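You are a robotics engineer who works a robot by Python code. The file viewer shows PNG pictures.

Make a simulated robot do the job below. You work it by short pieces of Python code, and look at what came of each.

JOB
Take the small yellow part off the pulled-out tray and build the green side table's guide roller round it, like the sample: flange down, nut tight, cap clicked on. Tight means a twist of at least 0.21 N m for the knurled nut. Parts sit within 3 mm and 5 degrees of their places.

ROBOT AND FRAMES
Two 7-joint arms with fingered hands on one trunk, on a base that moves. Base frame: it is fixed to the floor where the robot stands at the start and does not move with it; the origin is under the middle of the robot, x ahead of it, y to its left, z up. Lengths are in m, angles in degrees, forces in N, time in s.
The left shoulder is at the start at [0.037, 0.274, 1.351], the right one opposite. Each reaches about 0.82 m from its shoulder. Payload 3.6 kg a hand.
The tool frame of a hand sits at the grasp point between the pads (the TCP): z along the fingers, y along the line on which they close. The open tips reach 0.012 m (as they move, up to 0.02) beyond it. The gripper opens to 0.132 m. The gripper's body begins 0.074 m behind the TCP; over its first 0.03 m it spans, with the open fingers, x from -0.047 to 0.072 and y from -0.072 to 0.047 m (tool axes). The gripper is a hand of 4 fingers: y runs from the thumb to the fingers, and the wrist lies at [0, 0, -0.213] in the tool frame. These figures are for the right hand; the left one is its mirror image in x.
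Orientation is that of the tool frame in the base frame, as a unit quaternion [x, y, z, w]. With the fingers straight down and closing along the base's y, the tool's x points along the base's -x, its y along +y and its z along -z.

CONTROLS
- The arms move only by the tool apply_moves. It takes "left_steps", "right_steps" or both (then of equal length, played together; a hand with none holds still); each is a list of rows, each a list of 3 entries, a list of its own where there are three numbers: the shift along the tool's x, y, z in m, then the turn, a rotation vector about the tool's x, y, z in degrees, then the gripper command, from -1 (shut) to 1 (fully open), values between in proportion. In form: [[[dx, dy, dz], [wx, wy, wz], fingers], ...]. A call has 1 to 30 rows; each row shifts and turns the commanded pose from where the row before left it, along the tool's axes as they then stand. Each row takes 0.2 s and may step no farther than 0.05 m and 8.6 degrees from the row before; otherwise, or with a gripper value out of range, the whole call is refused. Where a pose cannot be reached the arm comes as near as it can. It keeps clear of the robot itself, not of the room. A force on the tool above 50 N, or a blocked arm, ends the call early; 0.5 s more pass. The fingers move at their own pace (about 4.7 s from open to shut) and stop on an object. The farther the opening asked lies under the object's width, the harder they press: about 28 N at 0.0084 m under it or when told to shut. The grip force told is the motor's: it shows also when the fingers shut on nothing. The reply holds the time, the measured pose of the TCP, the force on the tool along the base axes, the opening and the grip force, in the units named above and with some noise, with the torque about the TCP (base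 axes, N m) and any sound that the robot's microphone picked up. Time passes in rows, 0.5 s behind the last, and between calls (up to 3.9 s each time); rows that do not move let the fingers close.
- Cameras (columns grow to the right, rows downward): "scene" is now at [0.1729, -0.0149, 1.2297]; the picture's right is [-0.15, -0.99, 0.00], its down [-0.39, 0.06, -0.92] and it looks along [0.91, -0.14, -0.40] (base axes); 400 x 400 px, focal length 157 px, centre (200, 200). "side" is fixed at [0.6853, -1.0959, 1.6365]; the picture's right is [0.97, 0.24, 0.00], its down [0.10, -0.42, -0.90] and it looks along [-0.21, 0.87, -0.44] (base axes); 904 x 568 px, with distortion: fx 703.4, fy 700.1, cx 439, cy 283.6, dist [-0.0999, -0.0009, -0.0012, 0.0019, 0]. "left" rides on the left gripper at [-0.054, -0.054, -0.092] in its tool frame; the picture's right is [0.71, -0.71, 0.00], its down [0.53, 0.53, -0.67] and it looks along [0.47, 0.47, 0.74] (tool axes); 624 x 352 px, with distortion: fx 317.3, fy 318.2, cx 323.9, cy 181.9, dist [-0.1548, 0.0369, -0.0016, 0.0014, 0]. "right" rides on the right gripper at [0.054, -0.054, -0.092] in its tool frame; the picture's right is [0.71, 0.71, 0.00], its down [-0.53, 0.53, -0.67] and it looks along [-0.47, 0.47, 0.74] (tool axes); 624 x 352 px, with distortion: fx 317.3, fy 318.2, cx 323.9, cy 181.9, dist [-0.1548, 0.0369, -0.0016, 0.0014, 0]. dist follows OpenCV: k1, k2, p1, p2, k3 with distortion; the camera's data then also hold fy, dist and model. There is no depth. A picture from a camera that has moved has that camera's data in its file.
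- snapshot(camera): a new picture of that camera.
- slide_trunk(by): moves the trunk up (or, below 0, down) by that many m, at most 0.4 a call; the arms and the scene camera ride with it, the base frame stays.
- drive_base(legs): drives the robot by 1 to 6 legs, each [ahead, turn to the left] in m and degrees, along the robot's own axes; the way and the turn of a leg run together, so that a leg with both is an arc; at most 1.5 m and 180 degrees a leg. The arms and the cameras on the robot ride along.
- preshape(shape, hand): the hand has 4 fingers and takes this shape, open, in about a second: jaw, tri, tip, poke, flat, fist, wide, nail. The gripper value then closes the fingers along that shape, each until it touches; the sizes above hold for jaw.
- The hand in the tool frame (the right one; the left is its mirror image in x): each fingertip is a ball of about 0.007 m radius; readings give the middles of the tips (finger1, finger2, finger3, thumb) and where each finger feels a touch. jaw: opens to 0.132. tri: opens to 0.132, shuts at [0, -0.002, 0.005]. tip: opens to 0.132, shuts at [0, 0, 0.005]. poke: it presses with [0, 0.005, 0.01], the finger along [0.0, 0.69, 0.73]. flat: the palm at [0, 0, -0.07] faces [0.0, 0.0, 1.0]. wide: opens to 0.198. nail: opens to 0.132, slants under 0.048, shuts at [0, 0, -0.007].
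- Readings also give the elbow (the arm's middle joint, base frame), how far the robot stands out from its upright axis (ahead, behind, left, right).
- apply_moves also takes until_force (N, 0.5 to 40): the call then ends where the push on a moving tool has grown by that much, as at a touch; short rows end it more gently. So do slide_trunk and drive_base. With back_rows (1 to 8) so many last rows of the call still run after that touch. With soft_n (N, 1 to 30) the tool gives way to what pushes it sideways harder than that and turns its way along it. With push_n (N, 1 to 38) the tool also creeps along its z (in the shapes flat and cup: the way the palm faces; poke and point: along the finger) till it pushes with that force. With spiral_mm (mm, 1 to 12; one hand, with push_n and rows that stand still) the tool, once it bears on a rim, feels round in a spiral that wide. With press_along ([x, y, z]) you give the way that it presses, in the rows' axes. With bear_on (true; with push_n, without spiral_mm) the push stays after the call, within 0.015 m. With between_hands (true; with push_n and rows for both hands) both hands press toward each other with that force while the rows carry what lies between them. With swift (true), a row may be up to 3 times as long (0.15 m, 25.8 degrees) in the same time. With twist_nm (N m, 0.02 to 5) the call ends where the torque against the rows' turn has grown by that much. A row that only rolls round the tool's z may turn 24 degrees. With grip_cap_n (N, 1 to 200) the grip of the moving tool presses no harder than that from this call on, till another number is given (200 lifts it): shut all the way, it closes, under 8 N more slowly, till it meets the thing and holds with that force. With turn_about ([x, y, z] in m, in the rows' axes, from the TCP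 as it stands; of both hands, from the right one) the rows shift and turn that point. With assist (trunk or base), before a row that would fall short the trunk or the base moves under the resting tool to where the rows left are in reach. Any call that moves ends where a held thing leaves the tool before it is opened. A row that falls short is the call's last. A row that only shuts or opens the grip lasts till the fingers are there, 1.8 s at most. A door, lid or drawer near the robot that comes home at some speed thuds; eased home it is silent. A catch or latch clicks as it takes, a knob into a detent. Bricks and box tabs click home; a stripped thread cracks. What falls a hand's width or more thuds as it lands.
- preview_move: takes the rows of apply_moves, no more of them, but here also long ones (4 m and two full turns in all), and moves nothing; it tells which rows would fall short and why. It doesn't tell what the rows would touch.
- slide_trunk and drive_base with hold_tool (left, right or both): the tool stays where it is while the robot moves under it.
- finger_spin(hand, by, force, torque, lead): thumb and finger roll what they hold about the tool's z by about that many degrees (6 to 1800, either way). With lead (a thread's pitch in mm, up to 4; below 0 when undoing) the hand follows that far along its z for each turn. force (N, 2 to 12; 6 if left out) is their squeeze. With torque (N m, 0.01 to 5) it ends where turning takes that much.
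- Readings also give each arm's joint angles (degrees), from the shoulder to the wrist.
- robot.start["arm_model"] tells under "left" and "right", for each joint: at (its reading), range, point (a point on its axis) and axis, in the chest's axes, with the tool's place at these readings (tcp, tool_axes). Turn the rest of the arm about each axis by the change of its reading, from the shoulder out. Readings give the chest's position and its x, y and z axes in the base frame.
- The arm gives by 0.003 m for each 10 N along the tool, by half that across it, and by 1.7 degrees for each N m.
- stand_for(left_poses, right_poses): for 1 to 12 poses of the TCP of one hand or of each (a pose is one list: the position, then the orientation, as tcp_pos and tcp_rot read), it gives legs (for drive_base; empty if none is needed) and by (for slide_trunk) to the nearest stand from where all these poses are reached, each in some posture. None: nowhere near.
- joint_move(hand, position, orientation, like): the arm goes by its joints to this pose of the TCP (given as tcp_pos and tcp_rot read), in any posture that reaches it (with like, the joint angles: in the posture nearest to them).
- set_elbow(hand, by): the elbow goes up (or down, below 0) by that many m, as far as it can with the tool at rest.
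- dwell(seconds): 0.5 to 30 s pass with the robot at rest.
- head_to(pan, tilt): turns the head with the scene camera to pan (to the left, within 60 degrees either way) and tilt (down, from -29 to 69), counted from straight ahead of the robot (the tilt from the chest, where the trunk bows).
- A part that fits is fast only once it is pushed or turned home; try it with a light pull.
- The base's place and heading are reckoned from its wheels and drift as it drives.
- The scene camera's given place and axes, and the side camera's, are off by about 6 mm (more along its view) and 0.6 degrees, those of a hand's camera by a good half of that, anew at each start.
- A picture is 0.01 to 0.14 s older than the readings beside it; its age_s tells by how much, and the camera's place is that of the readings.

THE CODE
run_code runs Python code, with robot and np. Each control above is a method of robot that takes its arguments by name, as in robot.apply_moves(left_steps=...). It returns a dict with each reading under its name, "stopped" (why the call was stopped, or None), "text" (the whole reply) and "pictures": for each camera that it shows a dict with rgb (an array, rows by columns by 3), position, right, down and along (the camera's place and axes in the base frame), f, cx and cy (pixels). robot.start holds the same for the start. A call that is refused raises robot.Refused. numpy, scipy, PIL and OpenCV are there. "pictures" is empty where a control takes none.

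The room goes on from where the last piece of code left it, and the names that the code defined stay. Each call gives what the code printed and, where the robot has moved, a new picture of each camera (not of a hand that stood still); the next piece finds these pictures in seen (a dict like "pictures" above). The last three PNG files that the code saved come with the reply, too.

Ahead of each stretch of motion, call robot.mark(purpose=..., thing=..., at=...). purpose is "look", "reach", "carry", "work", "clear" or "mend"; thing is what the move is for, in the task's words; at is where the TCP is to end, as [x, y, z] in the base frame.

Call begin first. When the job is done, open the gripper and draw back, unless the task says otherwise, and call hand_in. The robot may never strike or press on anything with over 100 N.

Request:
begin()

```text
The code runs in /workdir/runs/start0.
t: 0.0
left_tcp_pos: [0.3343, 0.1165, 1.3208]
left_tcp_rot: [0.0, 1.0, -0.001, 0.0]
left_wrist_force: [0.1, -0.7, 0.2]
left_moment: [-0.01, -0.01, -0.01]
left_finger_gap: 0.1321
left_grasp_force: 0.2
left_shape: jaw
left_fingertips: [[-0.0724, -0.0009, 0.0051], [0.0003, 0.0725, 0.0049], [0.0729, 0.0003, 0.0049], [0.0002, -0.0729, 0.0048]]
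left_joint angles: [122.1, 55.9, -84.2, 112.4, -53.1, 86.1, -10.6]
left_elbow: [0.2585, 0.3984, 1.5364]
right_tcp_pos: [0.3344, -0.1195, 1.2729]
right_tcp_rot: [0.0, 1.0, 0.001, 0.0]
right_wrist_force: [-0.1, -0.2, 0.3]
right_moment: [0.02, -0.01, -0.01]
right_finger_gap: 0.1322
right_grasp_force: 0.0
right_shape: jaw
right_fingertips: [[0.0722, -0.0009, 0.0048], [0.0004, 0.0711, 0.0042], [-0.0711, 0.0005, 0.0043], [0.0, -0.0735, 0.0048]]
right_joint angles: [117.6, 55.5, -85.9, 117.8, -58.5, 80.9, 172.4]
right_elbow: [0.2679, -0.3998, 1.5182]
trunk travel left (down, up): [-0.597, 0.079]
robot x, y, heading: [-0.002, -0.0002, -0.2]
stands out: [0.416, 0.25, 0.459, 0.465]
chest position: [0.001, -0.0015, 1.32]
chest axes: [[1.0, -0.0001, -0.0023], [0.0001, 1.0, 0.0], [0.0023, 0.0, 1.0]]
head pan, tilt: [-8.7, 23.3]
at 0 s; pictures: scene, right, left, side
```

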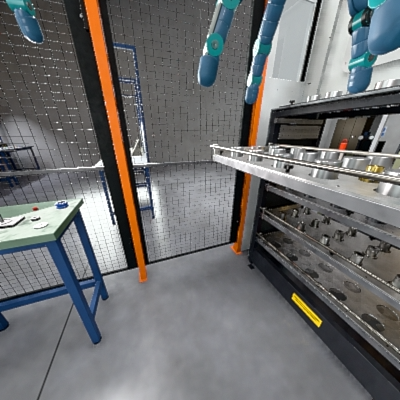

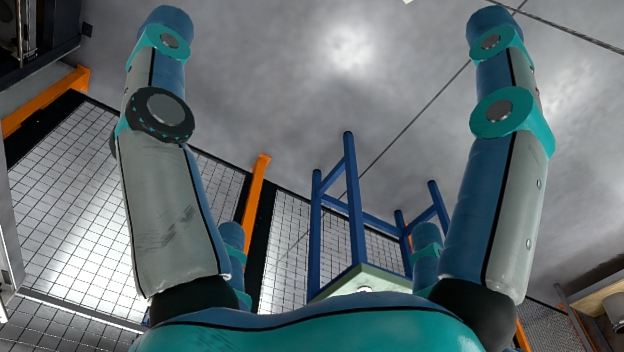

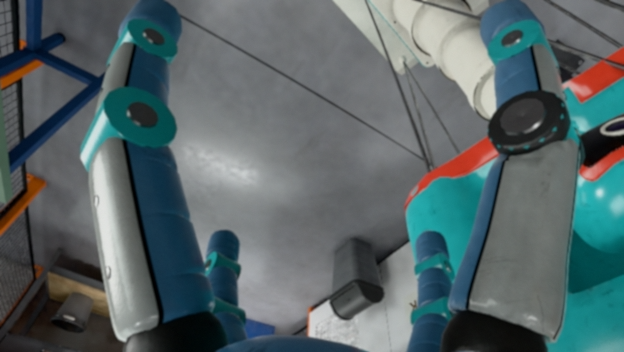

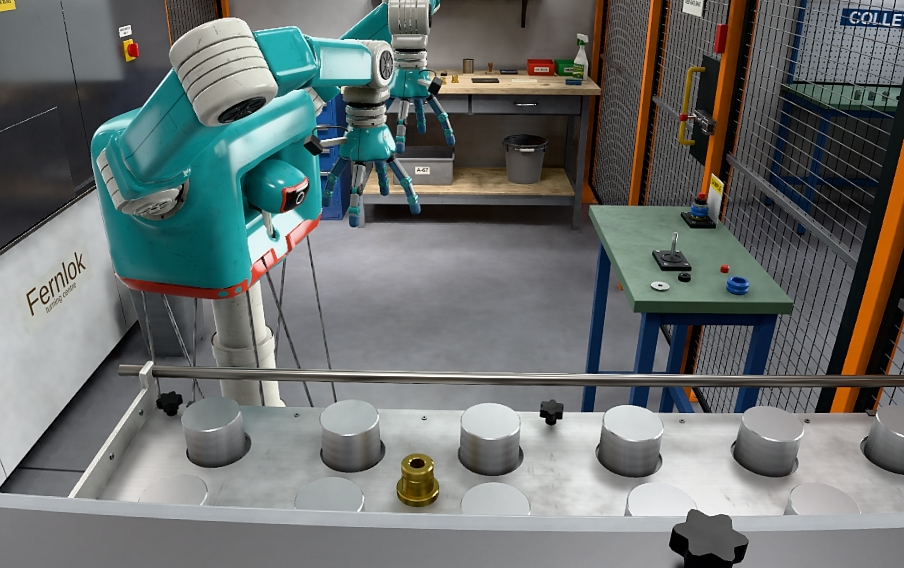

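```python
from PIL import Image
import cv2
print(robot.start.keys())
P=robot.start['pictures']
for k,v in P.items():
    print(k,{a:(b if a!='rgb' else b.shape) for a,b in v.items()})
def crop(pic,box,scale,name):
    im=Image.fromarray(pic['rgb']).crop(box)
    im=im.resize((int(im.width*scale),int(im.height*scale)),Image.LANCZOS)
    im.save(name)
crop(P['side'],(580,170,810,330),5,'a.png')
crop(P['side'],(330,390,560,540),5,'b.png')
crop(P['scene'],(0,0,400,400),3,'c.png')
print(robot.start['arm_model'])
```

```text
dict_keys(['stopped', 'text', 't', 'left_tcp_pos', 'left_tcp_rot', 'left_wrist_force', 'left_moment', 'left_finger_gap', 'left_grasp_force', 'left_shape', 'left_fingertips', 'left_joint angles', 'left_elbow', 'right_tcp_pos', 'right_tcp_rot', 'right_wrist_force', 'right_moment', 'right_finger_gap', 'right_grasp_force', 'right_shape', 'right_fingertips', 'right_joint angles', 'right_elbow', 'trunk travel left (down, up)', 'robot x, y, heading', 'stands out', 'chest position', 'chest axes', 'head pan, tilt', 'pictures', 'arm_model'])
scene {'position': array([ 0.1729, -0.0149,  1.2297]), 'right': array([-1.518e-01, -9.884e-01,  1.000e-04]), 'down': array([-0.3912,  0.06  , -0.9183]), 'along': array([ 0.9077, -0.1395, -0.3958]), 'f': 156.8, 'cx': 200.0, 'cy': 200.0, 'age_s': 0.029, 'rgb': (400, 400, 3)}
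right {'position': array([ 0.2795, -0.1728,  1.3655]), 'right': array([-0.706 ,  0.7082,  0.0017]), 'down': array([0.5275, 0.5243, 0.6686]), 'along': array([ 0.4726,  0.4729, -0.7437]), 'f': 317.3, 'cx': 323.9, 'cy': 181.9, 'fy': 318.2, 'dist': array([-0.1548,  0.0369, -0.0016,  0.0014,  0.    ]), 'model': 'radial', 'age_s': 0.026, 'rgb': (352, 624, 3)}
left {'position': array([0.389 , 0.0622, 1.4121]), 'right': array([-7.055e-01, -7.087e-01,  2.000e-04]), 'down': array([-0.5278,  0.5257,  0.6671]), 'along': array([-0.473 ,  0.4705, -0.7449]), 'f': 317.3, 'cx': 323.9, 'cy': 181.9, 'fy': 318.2, 'dist': array([-0.1548,  0.0369, -0.0016,  0.0014,  0.    ]), 'model': 'radial', 'age_s': 0.028, 'rgb': (352, 624, 3)}
side {'position': array([ 0.6853, -1.0959,  1.6365]), 'right': array([0.9714, 0.2374, 0.    ]), 'down': array([ 0.1037, -0.4242, -0.8996]), 'along': array([-0.2135,  0.8739, -0.4367]), 'f': 703.4, 'cx': 439.0, 'cy': 283.6, 'fy': 700.1, 'dist': array([-0.0999, -0.0009, -0.0012,  0.0019,  0.    ]), 'model': 'radial', 'age_s': 0.035, 'rgb': (568, 904, 3)}
{'left': {'at': [122.07, 55.88, -84.15, 112.44, -53.09, 86.12, -10.56], 'range': [[-66.0, 170.0], [-23.0, 147.0], [-147.0, 147.0], [2.0, 144.0], [-164.0, 164.0], [-115.0, 115.0], [-172.0, 172.0]], 'point': [[0.0189, 0.2146, 0.0015], [0.036, 0.2735, 0.0309], [0.0978, 0.3179, 0.0853], [0.256, 0.3964, 0.2172], [0.2961, 0.3092, 0.2287], [0.3322, 0.1171, 0.2158], [0.3324, 0.1171, 0.1608]], 'axis': [[0.0002, -0.9553, -0.2955], [-0.5316, -0.2504, 0.8091], [-0.661, -0.4747, -0.5812], [0.5828, 0.1631, -0.7961], [-0.1846, 0.9806, 0.0658], [0.9828, 0.1848, 0.0029], [-0.0032, 0.0013, 1.0]], 'slides': [False, False, False, False, False, False, False], 'tcp': [0.3329, 0.1169, 0.0029], 'tool_axes': [[-1.0, -0.0016, -0.0032], [-0.0016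, 1.0, -0.0013], [0.0032, -0.0013, -1.0]]}, 'right': {'at': [117.61, 55.51, -85.93, 117.78, -58.53, 80.92, 172.43], 'range': [[-66.0, 170.0], [-23.0, 147.0], [-147.0, 147.0], [2.0, 144.0], [-164.0, 164.0], [-115.0, 115.0], [-172.0, 172.0]], 'point': [[0.0189, -0.2146, 0.0015], [0.0367, -0.2739, 0.0296], [0.1018, -0.3193, 0.0793], [0.2685, -0.4004, 0.1983], [0.3056, -0.3111, 0.199], [0.3315, -0.1194, 0.1684], [0.3316, -0.1194, 0.1134]], 'axis': [[-0.0002, -0.9553, 0.2955], [0.4641, -0.2619, -0.8462], [0.6948, -0.4849, 0.5311], [-0.5019, 0.202, 0.841], [0.1319, 0.9789, -0.1563], [-0.9911, 0.1331, -0.0028], [0.0029, 0.0011, -1.0]], 'slides': [False, False, False, False, False, False, False], 'tcp': [0.3321, -0.1192, -0.0445], 'tool_axes': [[-1.0, 0.0014, -0.0029], [0.0014, 1.0, 0.0011], [0.0029, 0.0011, -1.0]]}}
at 0 s; pictures: a.png, b.png, c.png
```

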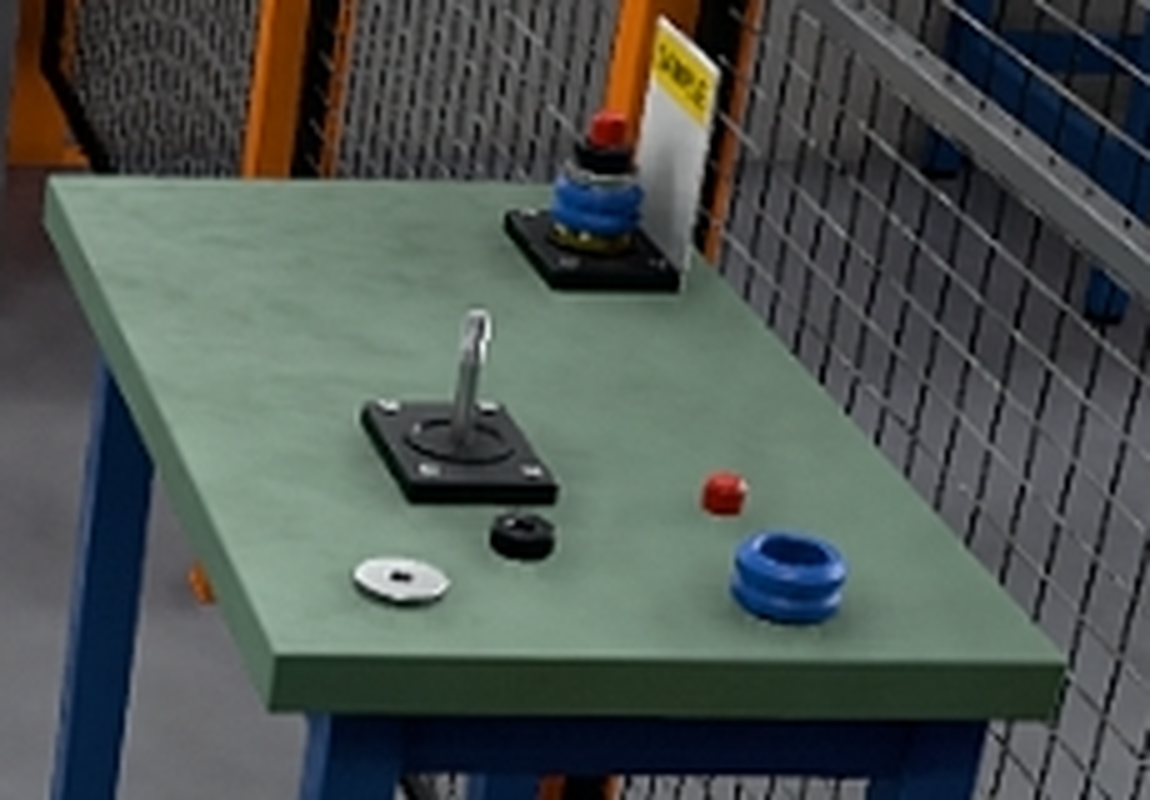

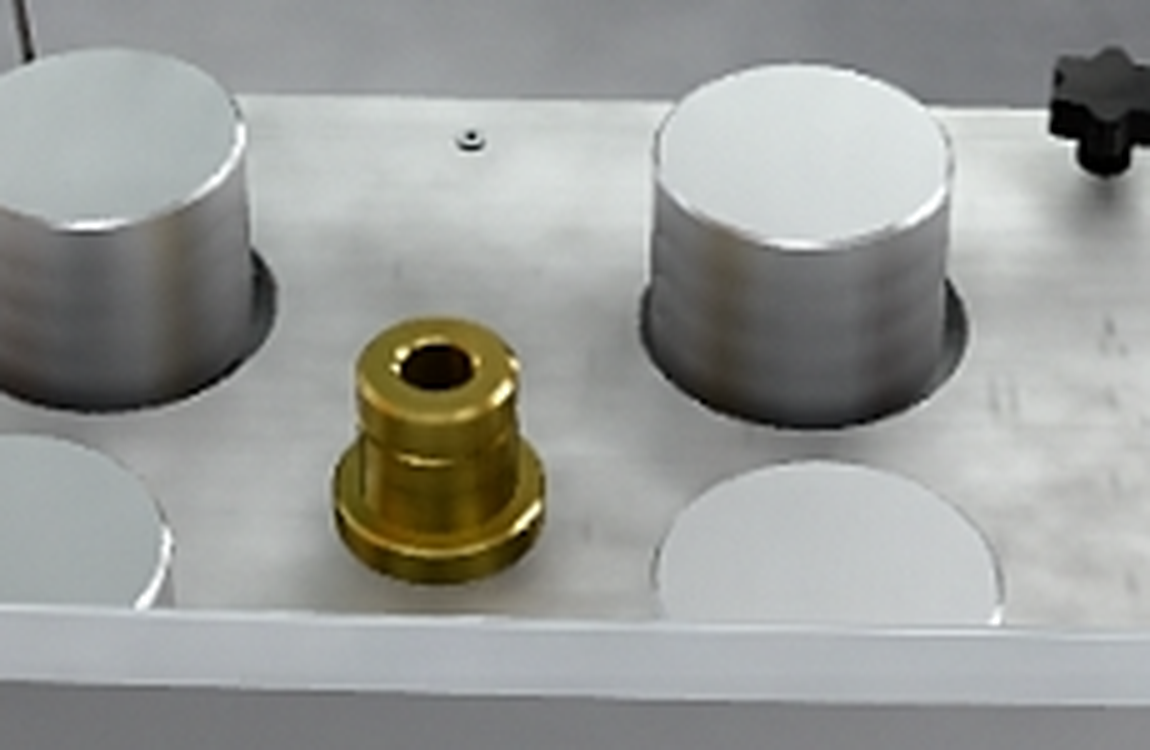

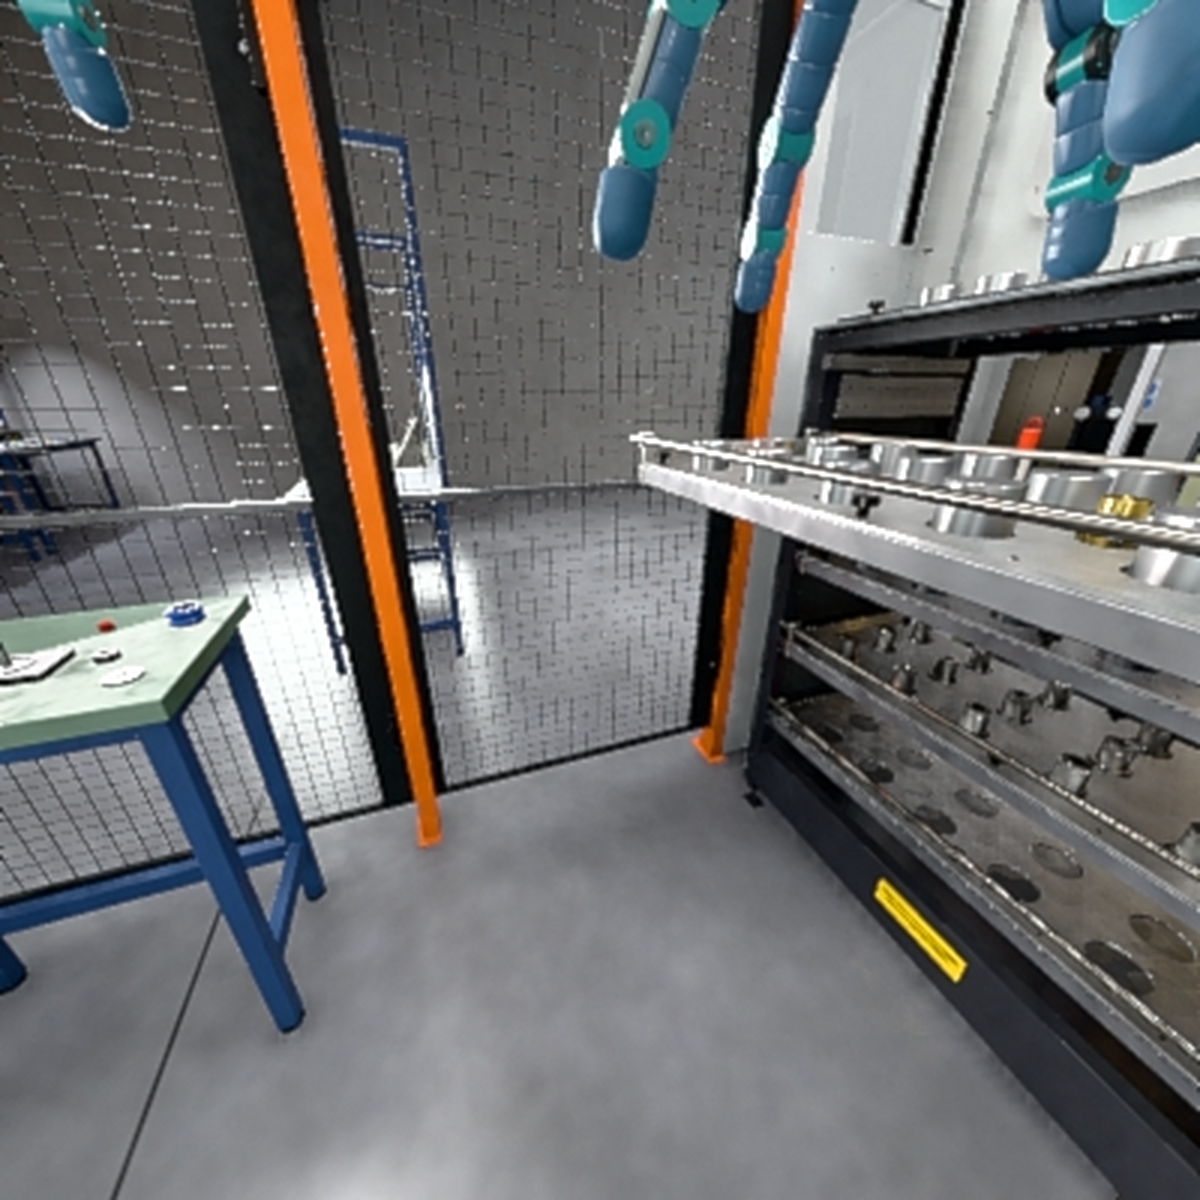

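```python
from scipy.spatial.transform import Rotation as Rot
np.set_printoptions(precision=4,suppress=True,linewidth=160)
def Kd(p):
    K=np.array([[p['f'],0,p['cx']],[0,p.get('fy',p['f']),p['cy']],[0,0,1.]])
    return K,np.array(p.get('dist',np.zeros(5)),float)
def Rc(p):
    R=np.array([p['right'],p['down'],p['along']],float).T
    U,S,V=np.linalg.svd(R); return U@V
def ray(p,u,v):
    K,d=Kd(p)
    xy=cv2.undistortPointsIter(np.array([[[u,v]]],float),K,d,None,None,(3,100,1e-10))[0,0]
    r=Rc(p)@np.array([xy[0],xy[1],1]); return np.array(p['position'],float),r/np.linalg.norm(r)
def proj(p,X):
    X=np.atleast_2d(np.array(X,float)); K,d=Kd(p)
    Xc=(X-np.array(p['position']))@Rc(p)
    return cv2.projectPoints(Xc,np.zeros(3),np.zeros(3),K,d)[0][:,0]
def tri(*obs):
    A=np.zeros((3,3));b=np.zeros(3);rs=[]
    for p,u,v in obs:
        o,r=ray(p,u,v);M=np.eye(3)-np.outer(r,r);A+=M;b+=M@o;rs.append((o,M))
    X=np.linalg.solve(A,b)
    return X,[round(float(np.linalg.norm(M@(X-o))),4) for o,M in rs]
def onz(p,u,v,z):
    o,r=ray(p,u,v); return o+r*(z-o[2])/r[2]
S=P['side'];C=P['scene']
print('bush top',tri((S,330+438/5,390+366/5),(C,1125/3,499/3)))
print('roller',tri((S,580+790/5,170+556/5),(C,185/3,608/3)))
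print('washer',tri((S,580+402/5,170+579/5),(C,122/3,677/3)))
print('nut',tri((S,580+523/5,170+526/5),(C,106/3,652/3)))
print('cap',tri((S,580+724/5,170+493/5),(C,106/3,626/3)))
print('table corner near',tri((S,580+276/5,170+655/5),(C,163/3,699/3)))
print('table corner far',tri((S,580+1066/5,170+660/5),(C,248/3,594/3)))
print('knob',tri((S,551,407),(C,866/3,498/3)))
print('cyl',tri((S,490,421),(C,985/3,485/3)))
```

```text
bush top (array([ 0.5241, -0.5449,  1.1467]), [0.0036, 0.0036])
roller (array([1.0426, 0.6015, 0.8837]), [0.0002, 0.0002])
washer (array([0.8536, 0.5819, 0.8576]), [0.0005, 0.0005])
nut (array([0.9164, 0.6422, 0.8681]), [0.0005, 0.0005])
cap (array([1.0278, 0.7223, 0.8638]), [0.0007, 0.0007])
table corner near (array([0.7907, 0.491 , 0.8529]), [0.0002, 0.0002])
table corner far (array([1.1771, 0.5718, 0.8545]), [0.0008, 0.0008])
knob (array([ 0.6501, -0.3868,  1.1284]), [0.0027, 0.0027])
cyl (array([ 0.5865, -0.4632,  1.1517]), [0.0039, 0.0039])
at 0 s; pictures: none, as the robot has not moved
```

```python
def avg(cam,n=6):
    ps=[robot.snapshot(camera=cam) for i in range(n)]
    ps=[p['pictures'][cam] for p in ps]
    q=dict(ps[-1]); q['rgb']=np.clip(np.mean([p['rgb'].astype(float) for p in ps],0)+.5,0,255).astype(np.uint8)
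    for k in ['position','right','down','along']: q[k]=np.mean([p[k] for p in ps],0)
    return q
r=robot.snapshot(camera='side'); print(r.keys()); print(r['text'])
def plane(p,a,b):
    o,r1=ray(p,*a);o,r2=ray(p,*b);n=np.cross(r1,r2);n/=np.linalg.norm(n);return n,n@o
def line(p,a,b,q,c,d,x):
    n1,d1=plane(p,a,b);n2,d2=plane(q,c,d)
    t=np.cross(n1,n2);t/=np.linalg.norm(t)
    return np.linalg.solve(np.array([n1,n2,[1,0,0]]),[d1,d2,x]),t
print('rack top',line(S,(100,500),(800,519),C,(815/3,328/3),(1200/3,257/3),0.55))
print('rail',line(S,(200,372),(800,381),C,(640/3,440/3),(1200/3,540/3),0.5))
print('tray edge',line(S,(290,407),(690,413),C,(640/3,463/3),(1200/3,620/3),0.5))
for u,v in [(211,413),(350,417),(490,421),(632,423),(773,425),(173,492),(330,497),(495,504),(662,503)]:
    print(onz(S,u,v,1.15))
print('post base',onz(S,580+462/5,170+440/5,0.87))
print('sample',onz(S,580+594/5,170+238/5,0.87))
print('table',onz(S,580+50/5,170+178/5,0.855))
```

```text
dict_keys(['stopped', 'text', 'taken', 'pictures'])
taken
rack top (array([ 0.55  , -0.8621,  1.385 ]), array([ 0.9773,  0.2114, -0.0107]))
rail (array([ 0.5   , -0.3872,  1.1511]), array([ 0.9779,  0.2092, -0.0015]))
tray edge (array([ 0.5   , -0.3918,  1.1041]), array([0.9779, 0.2091, 0.    ]))
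[ 0.2723 -0.5211  1.15  ]
[ 0.4318 -0.4872  1.15  ]
[ 0.5883 -0.4562  1.15  ]
[ 0.7457 -0.4234  1.15  ]
[ 0.9048 -0.3928  1.15  ]
[ 0.3029 -0.6507  1.15  ]
[ 0.4578 -0.6157  1.15  ]
[ 0.6164 -0.5861  1.15  ]
[ 0.775  -0.5489  1.15  ]
post base [0.8905 0.7445 0.87  ]
sample [0.9909 1.0953 0.87  ]
table [0.6488 1.1658 0.855 ]
at 0 s; pictures: none, as the robot has not moved
```

```python
last=dict(robot.start)
def upd(r):
    for k,v in r.items():
        if k!='pictures': last[k]=v
    return r
def pose(h='right'):
    return np.array(last[h+'_tcp_pos'],float),Rot.from_quat(last[h+'_tcp_rot'])
def Rdown(yaw): return Rot.from_euler('z',yaw,degrees=True)*Rot.from_quat([0,1,0,0])
def gv(gap): return float(np.clip(gap/0.132*2-1,-1,1))
def mkrows(p0,R0,pts,R1,g0,g1,step=0.035,ang=7.0,n=None,ease=True,rad=0.04):
    # smooth path through waypoints
    W=[np.array(p0,float)]+[np.array(p,float) for p in pts]
    D=[W[0]]
    for i in range(1,len(W)-1):
        a,b,c=W[i-1],W[i],W[i+1]
        r1=min(rad,np.linalg.norm(b-a)*.5);r2=min(rad,np.linalg.norm(c-b)*.5)
        s=b+(a-b)/np.linalg.norm(a-b)*r1;e=b+(c-b)/np.linalg.norm(c-b)*r2
        for t in np.linspace(0,1,12): D.append((1-t)**2*s+2*t*(1-t)*b+t*t*e)
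    D.append(W[-1]);D=np.array(D)
    L=np.r_[0,np.cumsum(np.linalg.norm(np.diff(D,axis=0),axis=1)+1e-9)]
    rv=(R0.inv()*R1).as_rotvec();A=np.degrees(np.linalg.norm(rv))
    if n is None: n=max(2,int(np.ceil(max(L[-1]/step,A/ang)*(1.3 if ease else 1))))
    if ease:
        w=np.array([min(1,(i+.5)/(n*.22),(n-i-.5)/(n*.22)) for i in range(n)])
    else: w=np.ones(n)
    s=np.cumsum(w)/w.sum()
    rows=[];pp=W[0];RR=R0
    for i,t in enumerate(s):
        p=np.array([np.interp(t*L[-1],L,D[:,k]) for k in range(3)]);R=R0*Rot.from_rotvec(rv*t)
        g=g0+(g1-g0)*min(1,(i+1)/(n*.7))
        rows.append([RR.inv().apply(p-pp).tolist(),np.degrees((RR.inv()*R).as_rotvec()).tolist(),float(g)])
        pp,RR=p,R
    return rows
def show(r,h='right'):
    print('stopped',r.get('stopped'),'t',r.get('t'))
    for k in r:
        if k.startswith(h) or k in('robot x, y, heading','chest position','sound','sounds'): print(' ',k,r[k])
p0,R0=pose()
rows=mkrows(p0,R0,[[0.524,-0.541,1.205]],Rdown(12),1,gv(0.066),step=0.04)
print(len(rows))
print(robot.preview_move(right_steps=rows)['text'])
```

```text
16
every row is in reach
right fingertips at the last pose, as now bent (base frame): [[0.452, -0.556, 1.201], [0.508, -0.471, 1.201], [0.593, -0.526, 1.201], [0.538, -0.612, 1.202]]
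at 0 s; pictures: scene, side
```

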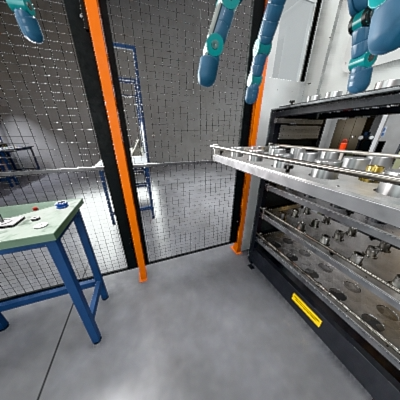

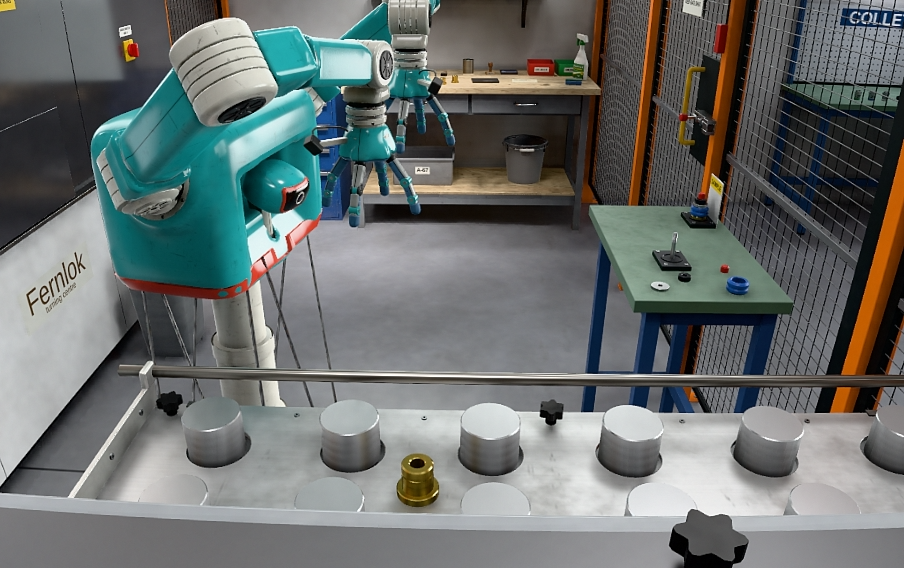

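```python
S0=avg('side',8); C0=avg('scene',8)
robot.mark(purpose='reach',thing='small yellow part',at=[0.524,-0.541,1.135])
r=upd(robot.apply_moves(right_steps=rows)); print(r['text'])
H1=avg('right',4); S1=avg('side',4)
crop(H1,(0,0,624,352),2,'a.png'); crop(S1,(300,280,560,540),4,'b.png')
```

```text
t: 4.3
left_tcp_pos: [0.3345, 0.1166, 1.3205]
left_tcp_rot: [0.0, 1.0, -0.001, 0.0]
left_wrist_force: [0.1, 0.2, -0.2]
left_moment: [0.04, -0.02, 0.01]
left_finger_gap: 0.1321
left_grasp_force: 0.1
left_shape: jaw
left_fingertips: [[-0.0724, -0.0009, 0.0051], [0.0003, 0.0725, 0.0049], [0.0729, 0.0003, 0.0049], [0.0002, -0.0729, 0.0048]]
left_joint angles: [122.0, 55.9, -84.2, 112.5, -53.2, 86.0, -10.5]
left_elbow: [0.2588, 0.3979, 1.5386]
right_tcp_pos: [0.5231, -0.5413, 1.2059]
right_tcp_rot: [-0.105, 0.994, 0.0, 0.001]
right_wrist_force: [-0.3, -0.2, 1.3]
right_moment: [-0.02, 0.02, -0.02]
right_finger_gap: 0.0654
right_grasp_force: 0.1
right_shape: jaw
right_fingertips: [[0.0385, -0.0005, 0.005], [0.0002, 0.0394, 0.0047], [-0.0391, -0.0002, 0.0053], [-0.0003, -0.0402, 0.0054]]
right_joint angles: [90.6, 74.7, -91.3, 57.7, -72.1, 89.2, 78.0]
right_elbow: [0.236, -0.5111, 1.4144]
right joints allow a turn about the tool's z of: [90.0, -250.0]
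trunk travel left (down, up): [-0.597, 0.079]
robot x, y, heading: [-0.002, -0.0002, -0.2]
stands out: [0.589, 0.25, 0.459, 0.63]
chest position: [0.0023, -0.0003, 1.3216]
chest axes: [[1.0, -0.0001, -0.0024], [0.0001, 1.0, 0.0001], [0.0024, -0.0001, 1.0]]
head pan, tilt: [-8.7, 23.3]
at 4 s; pictures: scene, right, side, a.png, b.png
```

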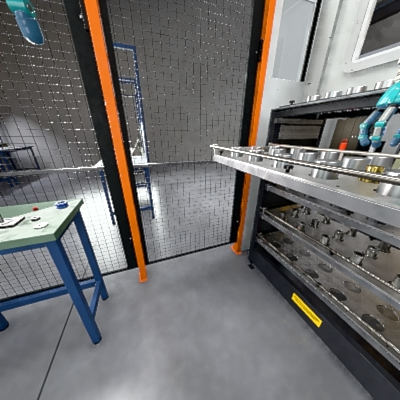

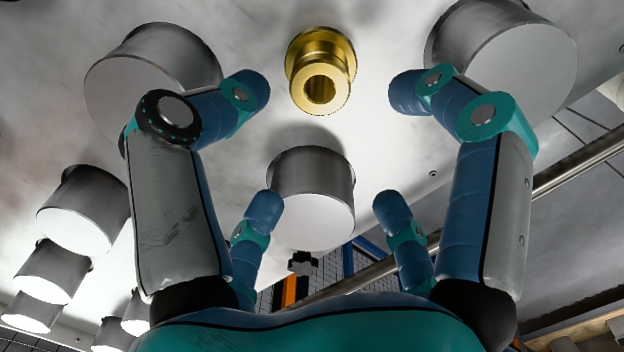

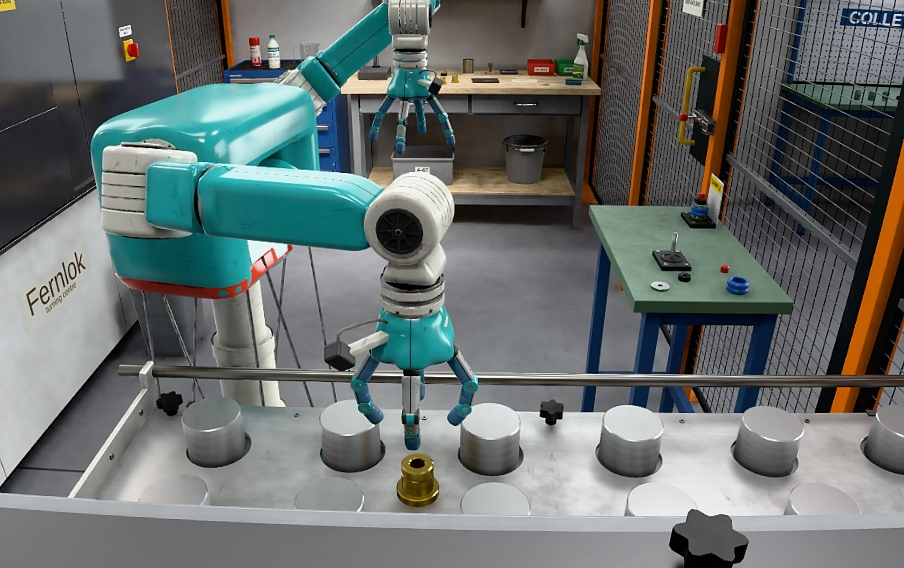

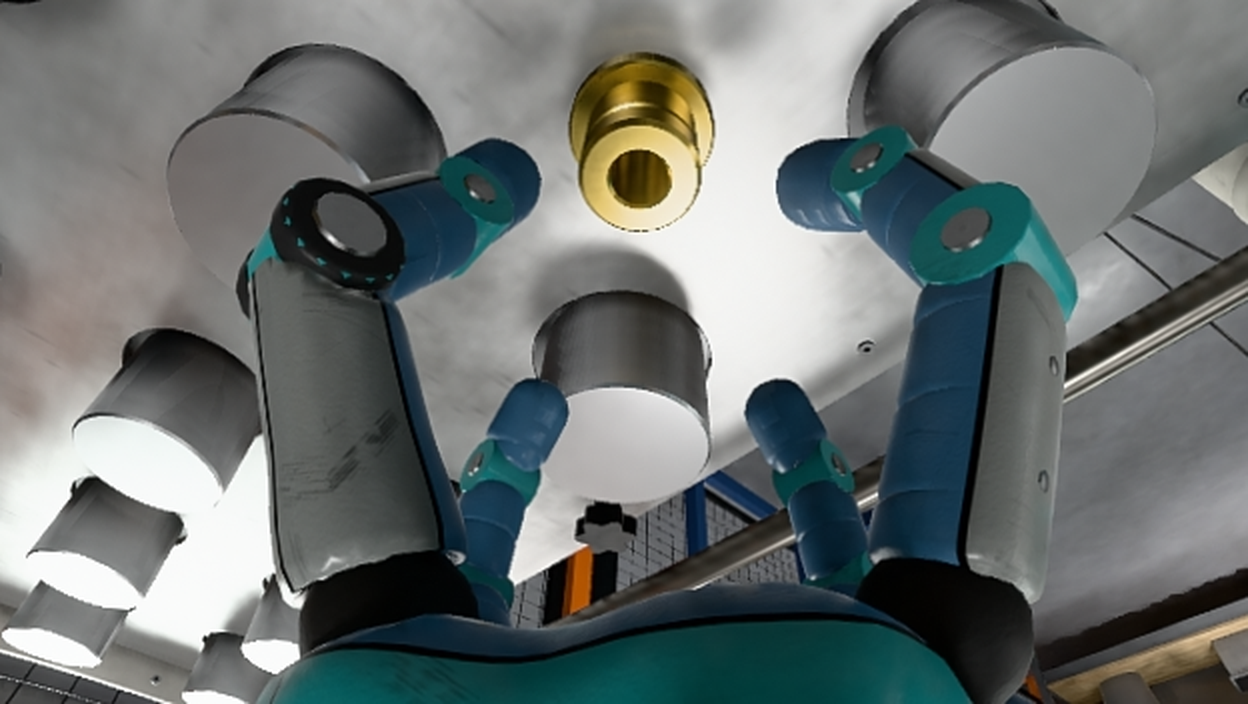

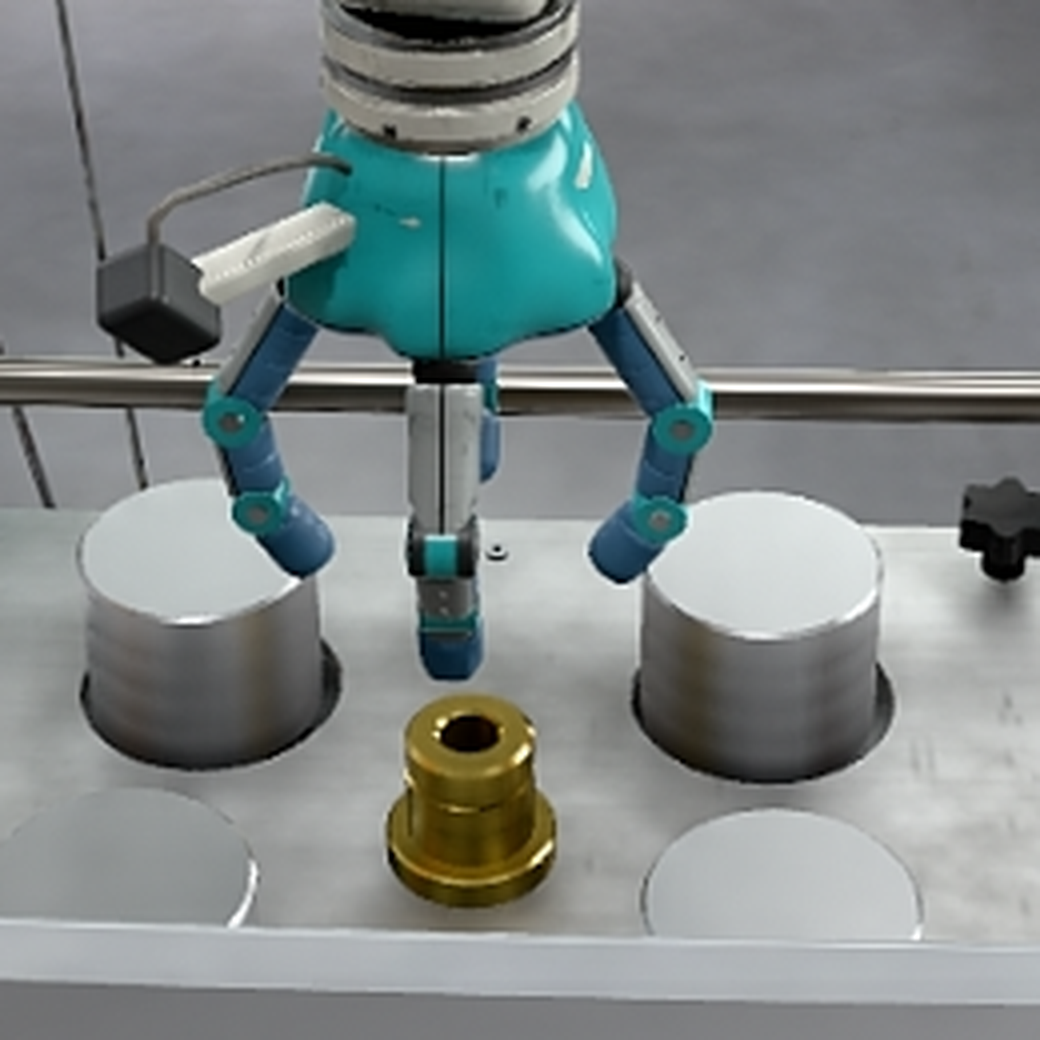

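```python
from PIL import ImageDraw
def tips(h='right'):
    p,R=pose(h); return p+R.apply(np.array(last[h+'_fingertips']))
def over(pic,box,scale,name,pts=(),balls=(),curves=(),gamma=1.0):
    a=pic['rgb']
    if gamma!=1: a=(255*(a/255.)**gamma).astype(np.uint8)
    im=Image.fromarray(a).crop(box)
    im=im.resize((int(im.width*scale),int(im.height*scale)),Image.BICUBIC);d=ImageDraw.Draw(im)
    T=lambda uv:((uv[0]+.5-box[0])*scale,(uv[1]+.5-box[1])*scale)
    for X in pts:
        x,y=T(proj(pic,X)[0]);d.line([x-6,y,x+6,y],fill='red');d.line([x,y-6,x,y+6],fill='red')
    cs=list(curves)
    for X in balls:
        v=X-pic['position'];v/=np.linalg.norm(v);cs.append(circ(X,0.007,v))
    for c in cs:
        d.line([T(u) for u in proj(pic,c)],fill=(255,0,255),width=1)
    im.save(name)
def circ(X,r,n=(0,0,1),N=60):
    n=np.array(n,float);n/=np.linalg.norm(n);a=np.cross(n,[0.3,0.9,0.1]);a/=np.linalg.norm(a);b=np.cross(n,a)
    t=np.linspace(0,2*np.pi,N+1);return np.array(X)+r*(np.outer(np.cos(t),a)+np.outer(np.sin(t),b))
T1=tips()
X,e=tri((H1,639/2-.5,178/2-.5),(S1,300+468/4-.5,280+733/4-.5));print(X,e)
over(H1,(200,10,450,250),4,'a.png',balls=T1,curves=[circ(X,0.016),circ(X,0.008)])
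over(S1,(350,380,490,520),7,'b.png',balls=T1,curves=[circ(X,0.016),circ(X,0.008)])
print({k:v for k,v in H1.items() if k!='rgb'})
print(last['right_tcp_pos'],last['right_tcp_rot'])
```

```text
[ 0.5238 -0.5437  1.1462] [0.0026, 0.0026]
{'position': array([ 0.4801, -0.6051,  1.2989]), 'right': array([-0.8395,  0.5434, -0.0005]), 'down': array([0.4037, 0.6243, 0.6688]), 'along': array([ 0.3637,  0.5612, -0.7434]), 'f': 317.3, 'cx': 323.9, 'cy': 181.9, 'fy': 318.2, 'dist': array([-0.1548,  0.0369, -0.0016,  0.0014,  0.    ]), 'model': 'radial', 'age_s': 0.023}
[0.5231, -0.5413, 1.2059] [-0.105, 0.994, 0.0, 0.001]
at 4 s; pictures: a.png, b.png
```

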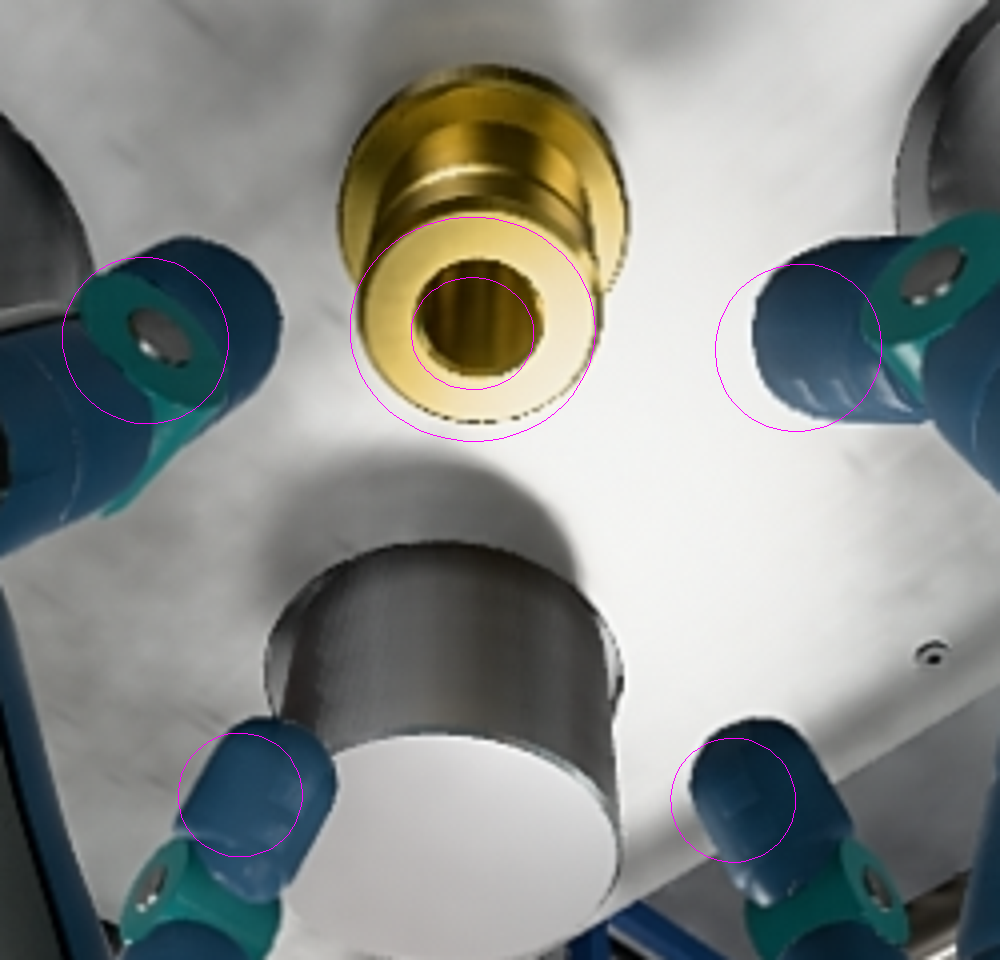

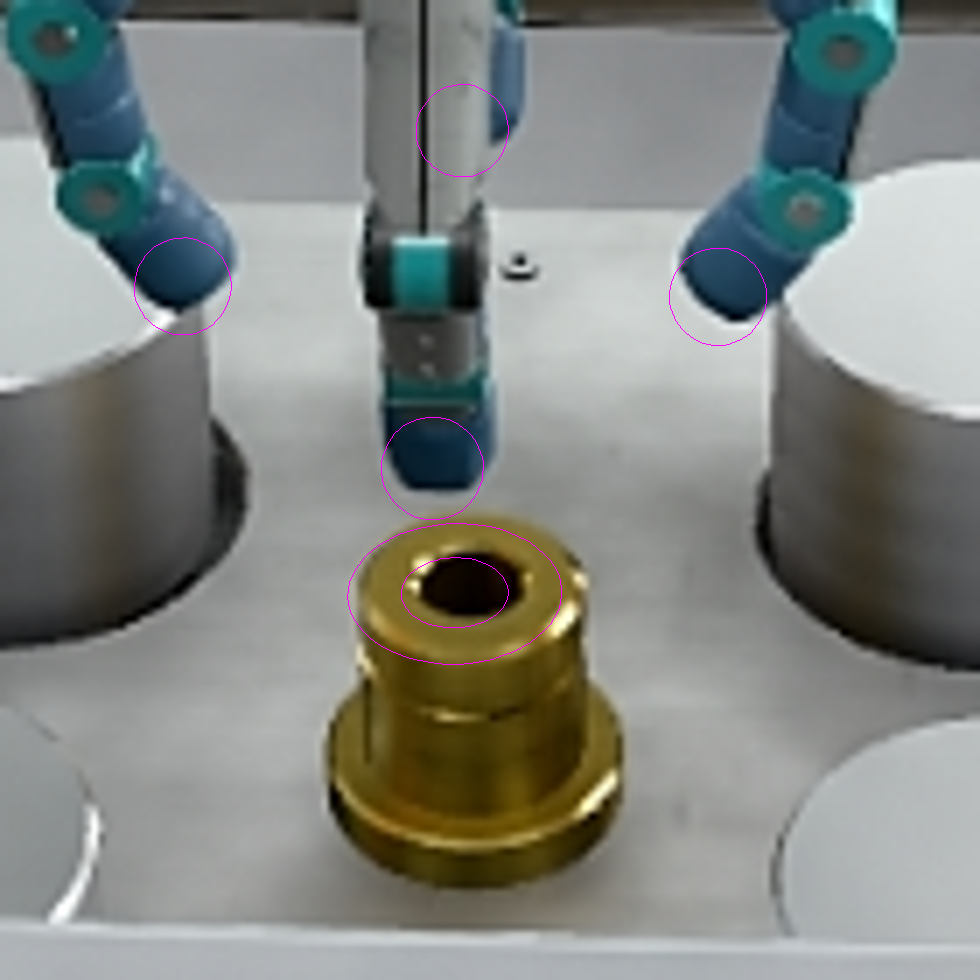

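```python
from scipy.optimize import least_squares
def corr(p,dt,dr=(0,0,0)):
    q=dict(p);R=Rc(p);q['position']=np.array(p['position'])+R@np.array(dt)
    R2=R@Rot.from_rotvec(np.radians(dr)).as_matrix()
    q['right'],q['down'],q['along']=R2.T
    return q
obs=np.array([(835,330),(755,778),(275,778),(197,320)])/4+[200,10]-.5
def res(x):
    return np.r_[((proj(corr(H1,x[:3],x[3:]),T1)-obs)/1.5).ravel(),x[:3]/0.003,x[3:]/0.3]
s=least_squares(res,np.zeros(6),x_scale=[.001]*3+[.1]*3);print(s.x,s.fun)
HC=s.x.copy()
def hc(p): return corr(p,HC[:3],HC[3:])
Sc=corr(S1,(-0.001,0.0035,0))
X,e=tri((hc(H1),639/2-.5,178/2-.5),(Sc,300+468/4-.5,280+733/4-.5));print(X,e)
cv=[circ(X,0.0155),circ(X,0.0075),circ(X-[0,0,0.036],0.022),circ(X-[0,0,0.042],0.022)]
over(hc(H1),(270,10,370,130),8,'a.png',curves=cv)
over(Sc,(380,440,460,520),10,'b.png',curves=cv)
```

```text
[-0.0036  0.0021 -0.0019 -0.021   0.0064 -0.0569] [-0.2886  0.1412  0.9695  0.2797 -0.0784 -0.5911 -0.5979  0.2222 -1.2016  0.712  -0.6337 -0.07    0.0213 -0.1897]
[ 0.5257 -0.5462  1.1462] [0.0001, 0.0001]
at 4 s; pictures: a.png, b.png
```

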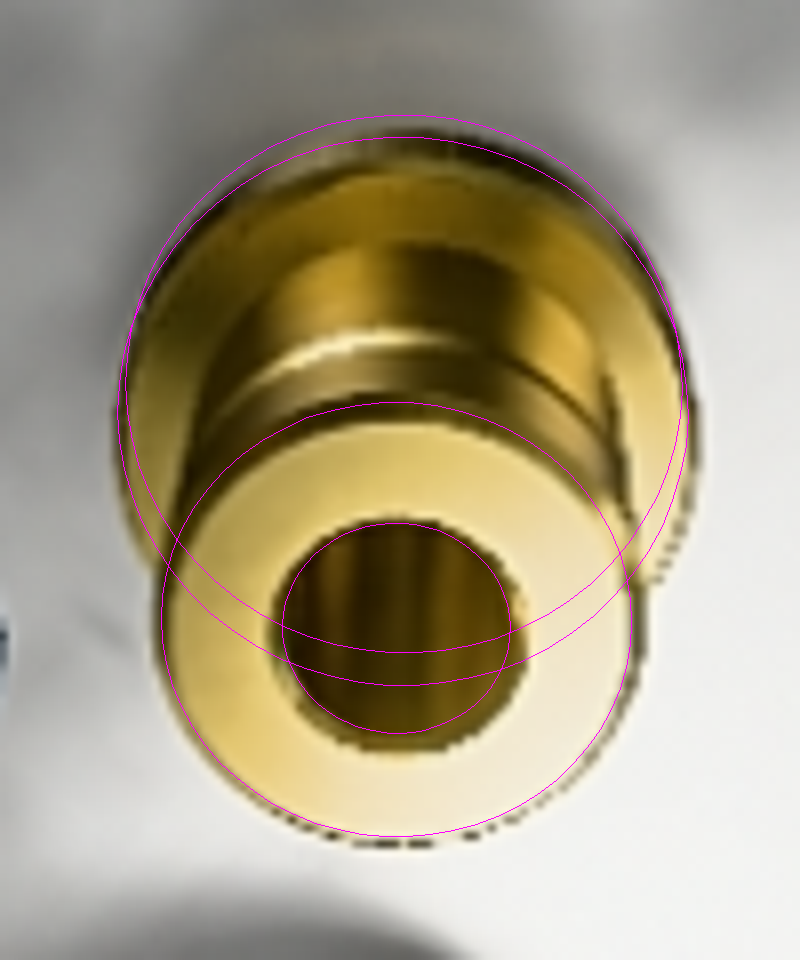

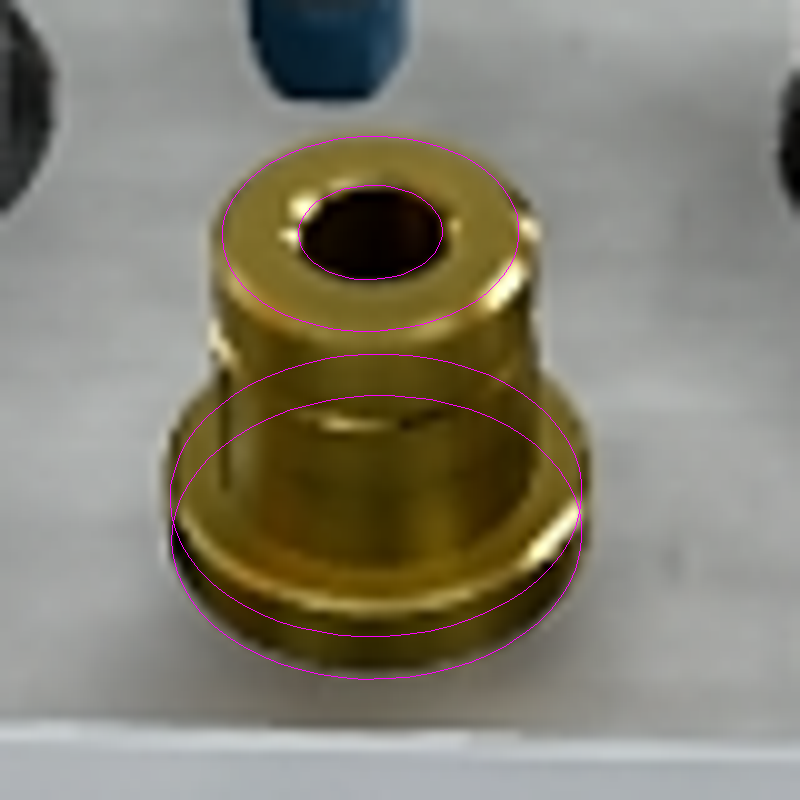

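```python
p0,R0=pose()
rows=mkrows(p0,R0,[[0.526,-0.5455,1.135]],Rdown(12),gv(0.066),gv(0.052),step=0.018)
rows+=[[[0,0,0],[0,0,0],-1]]*2
r=upd(robot.apply_moves(right_steps=rows,grip_cap_n=20)); print(r['text'])
H2=avg('right',4); S2=avg('side',4)
crop(H2,(160,40,480,300),3.5,'a.png'); crop(S2,(340,380,500,540),6,'b.png')
```

```text
t: 11.0
left_tcp_pos: [0.3336, 0.1201, 1.3197]
left_tcp_rot: [0.0, 1.0, -0.001, 0.001]
left_wrist_force: [-0.5, 0.6, 0.8]
left_mean force: [0.06, 0.11, -0.04]
left_moment: [0.01, -0.04, -0.03]
left_finger_gap: 0.1321
left_grasp_force: 0.1
left_shape: jaw
left_fingertips: [[-0.0724, -0.0009, 0.0051], [0.0003, 0.0725, 0.0049], [0.0729, 0.0003, 0.0049], [0.0002, -0.0729, 0.0048]]
left_joint angles: [122.1, 55.9, -84.1, 112.4, -53.1, 86.2, -10.6]
left_elbow: [0.26, 0.3968, 1.5359]
right_tcp_pos: [0.523, -0.5391, 1.1512]
right_tcp_rot: [-0.106, 0.994, 0.014, 0.006]
right_wrist_force: [-3.0, 4.7, 25.9]
right_mean force: [-3.27, 4.38, 25.21]
right_moment: [0.67, 0.22, 0.09]
right_finger_gap: 0.0126
right_grasp_force: 3.0
right_shape: jaw
right_fingertips: [[0.0067, 0.0002, 0.0053], [0.0004, 0.0298, 0.0], [-0.008, 0.0002, 0.0054], [-0.0002, -0.0068, 0.0051]]
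right_touch: [-, [0.0027, 0.0282, 0.0078], -, -]
right_joint angles: [85.2, 73.3, -93.5, 57.2, -69.1, 81.9, 76.2]
right_elbow: [0.2383, -0.5103, 1.3925]
right joints allow a turn about the tool's z of: [100.0, -250.0]
trunk travel left (down, up): [-0.597, 0.079]
robot x, y, heading: [-0.002, -0.0002, -0.2]
stands out: [0.57, 0.25, 0.463, 0.632]
chest position: [-0.0027, 0.003, 1.3191]
chest axes: [[1.0, -0.0001, 0.0002], [0.0001, 1.0, -0.0022], [-0.0002, 0.0022, 1.0]]
head pan, tilt: [-8.7, 23.3]
at 12 s; pictures: scene, right, left, side, a.png, b.png
```

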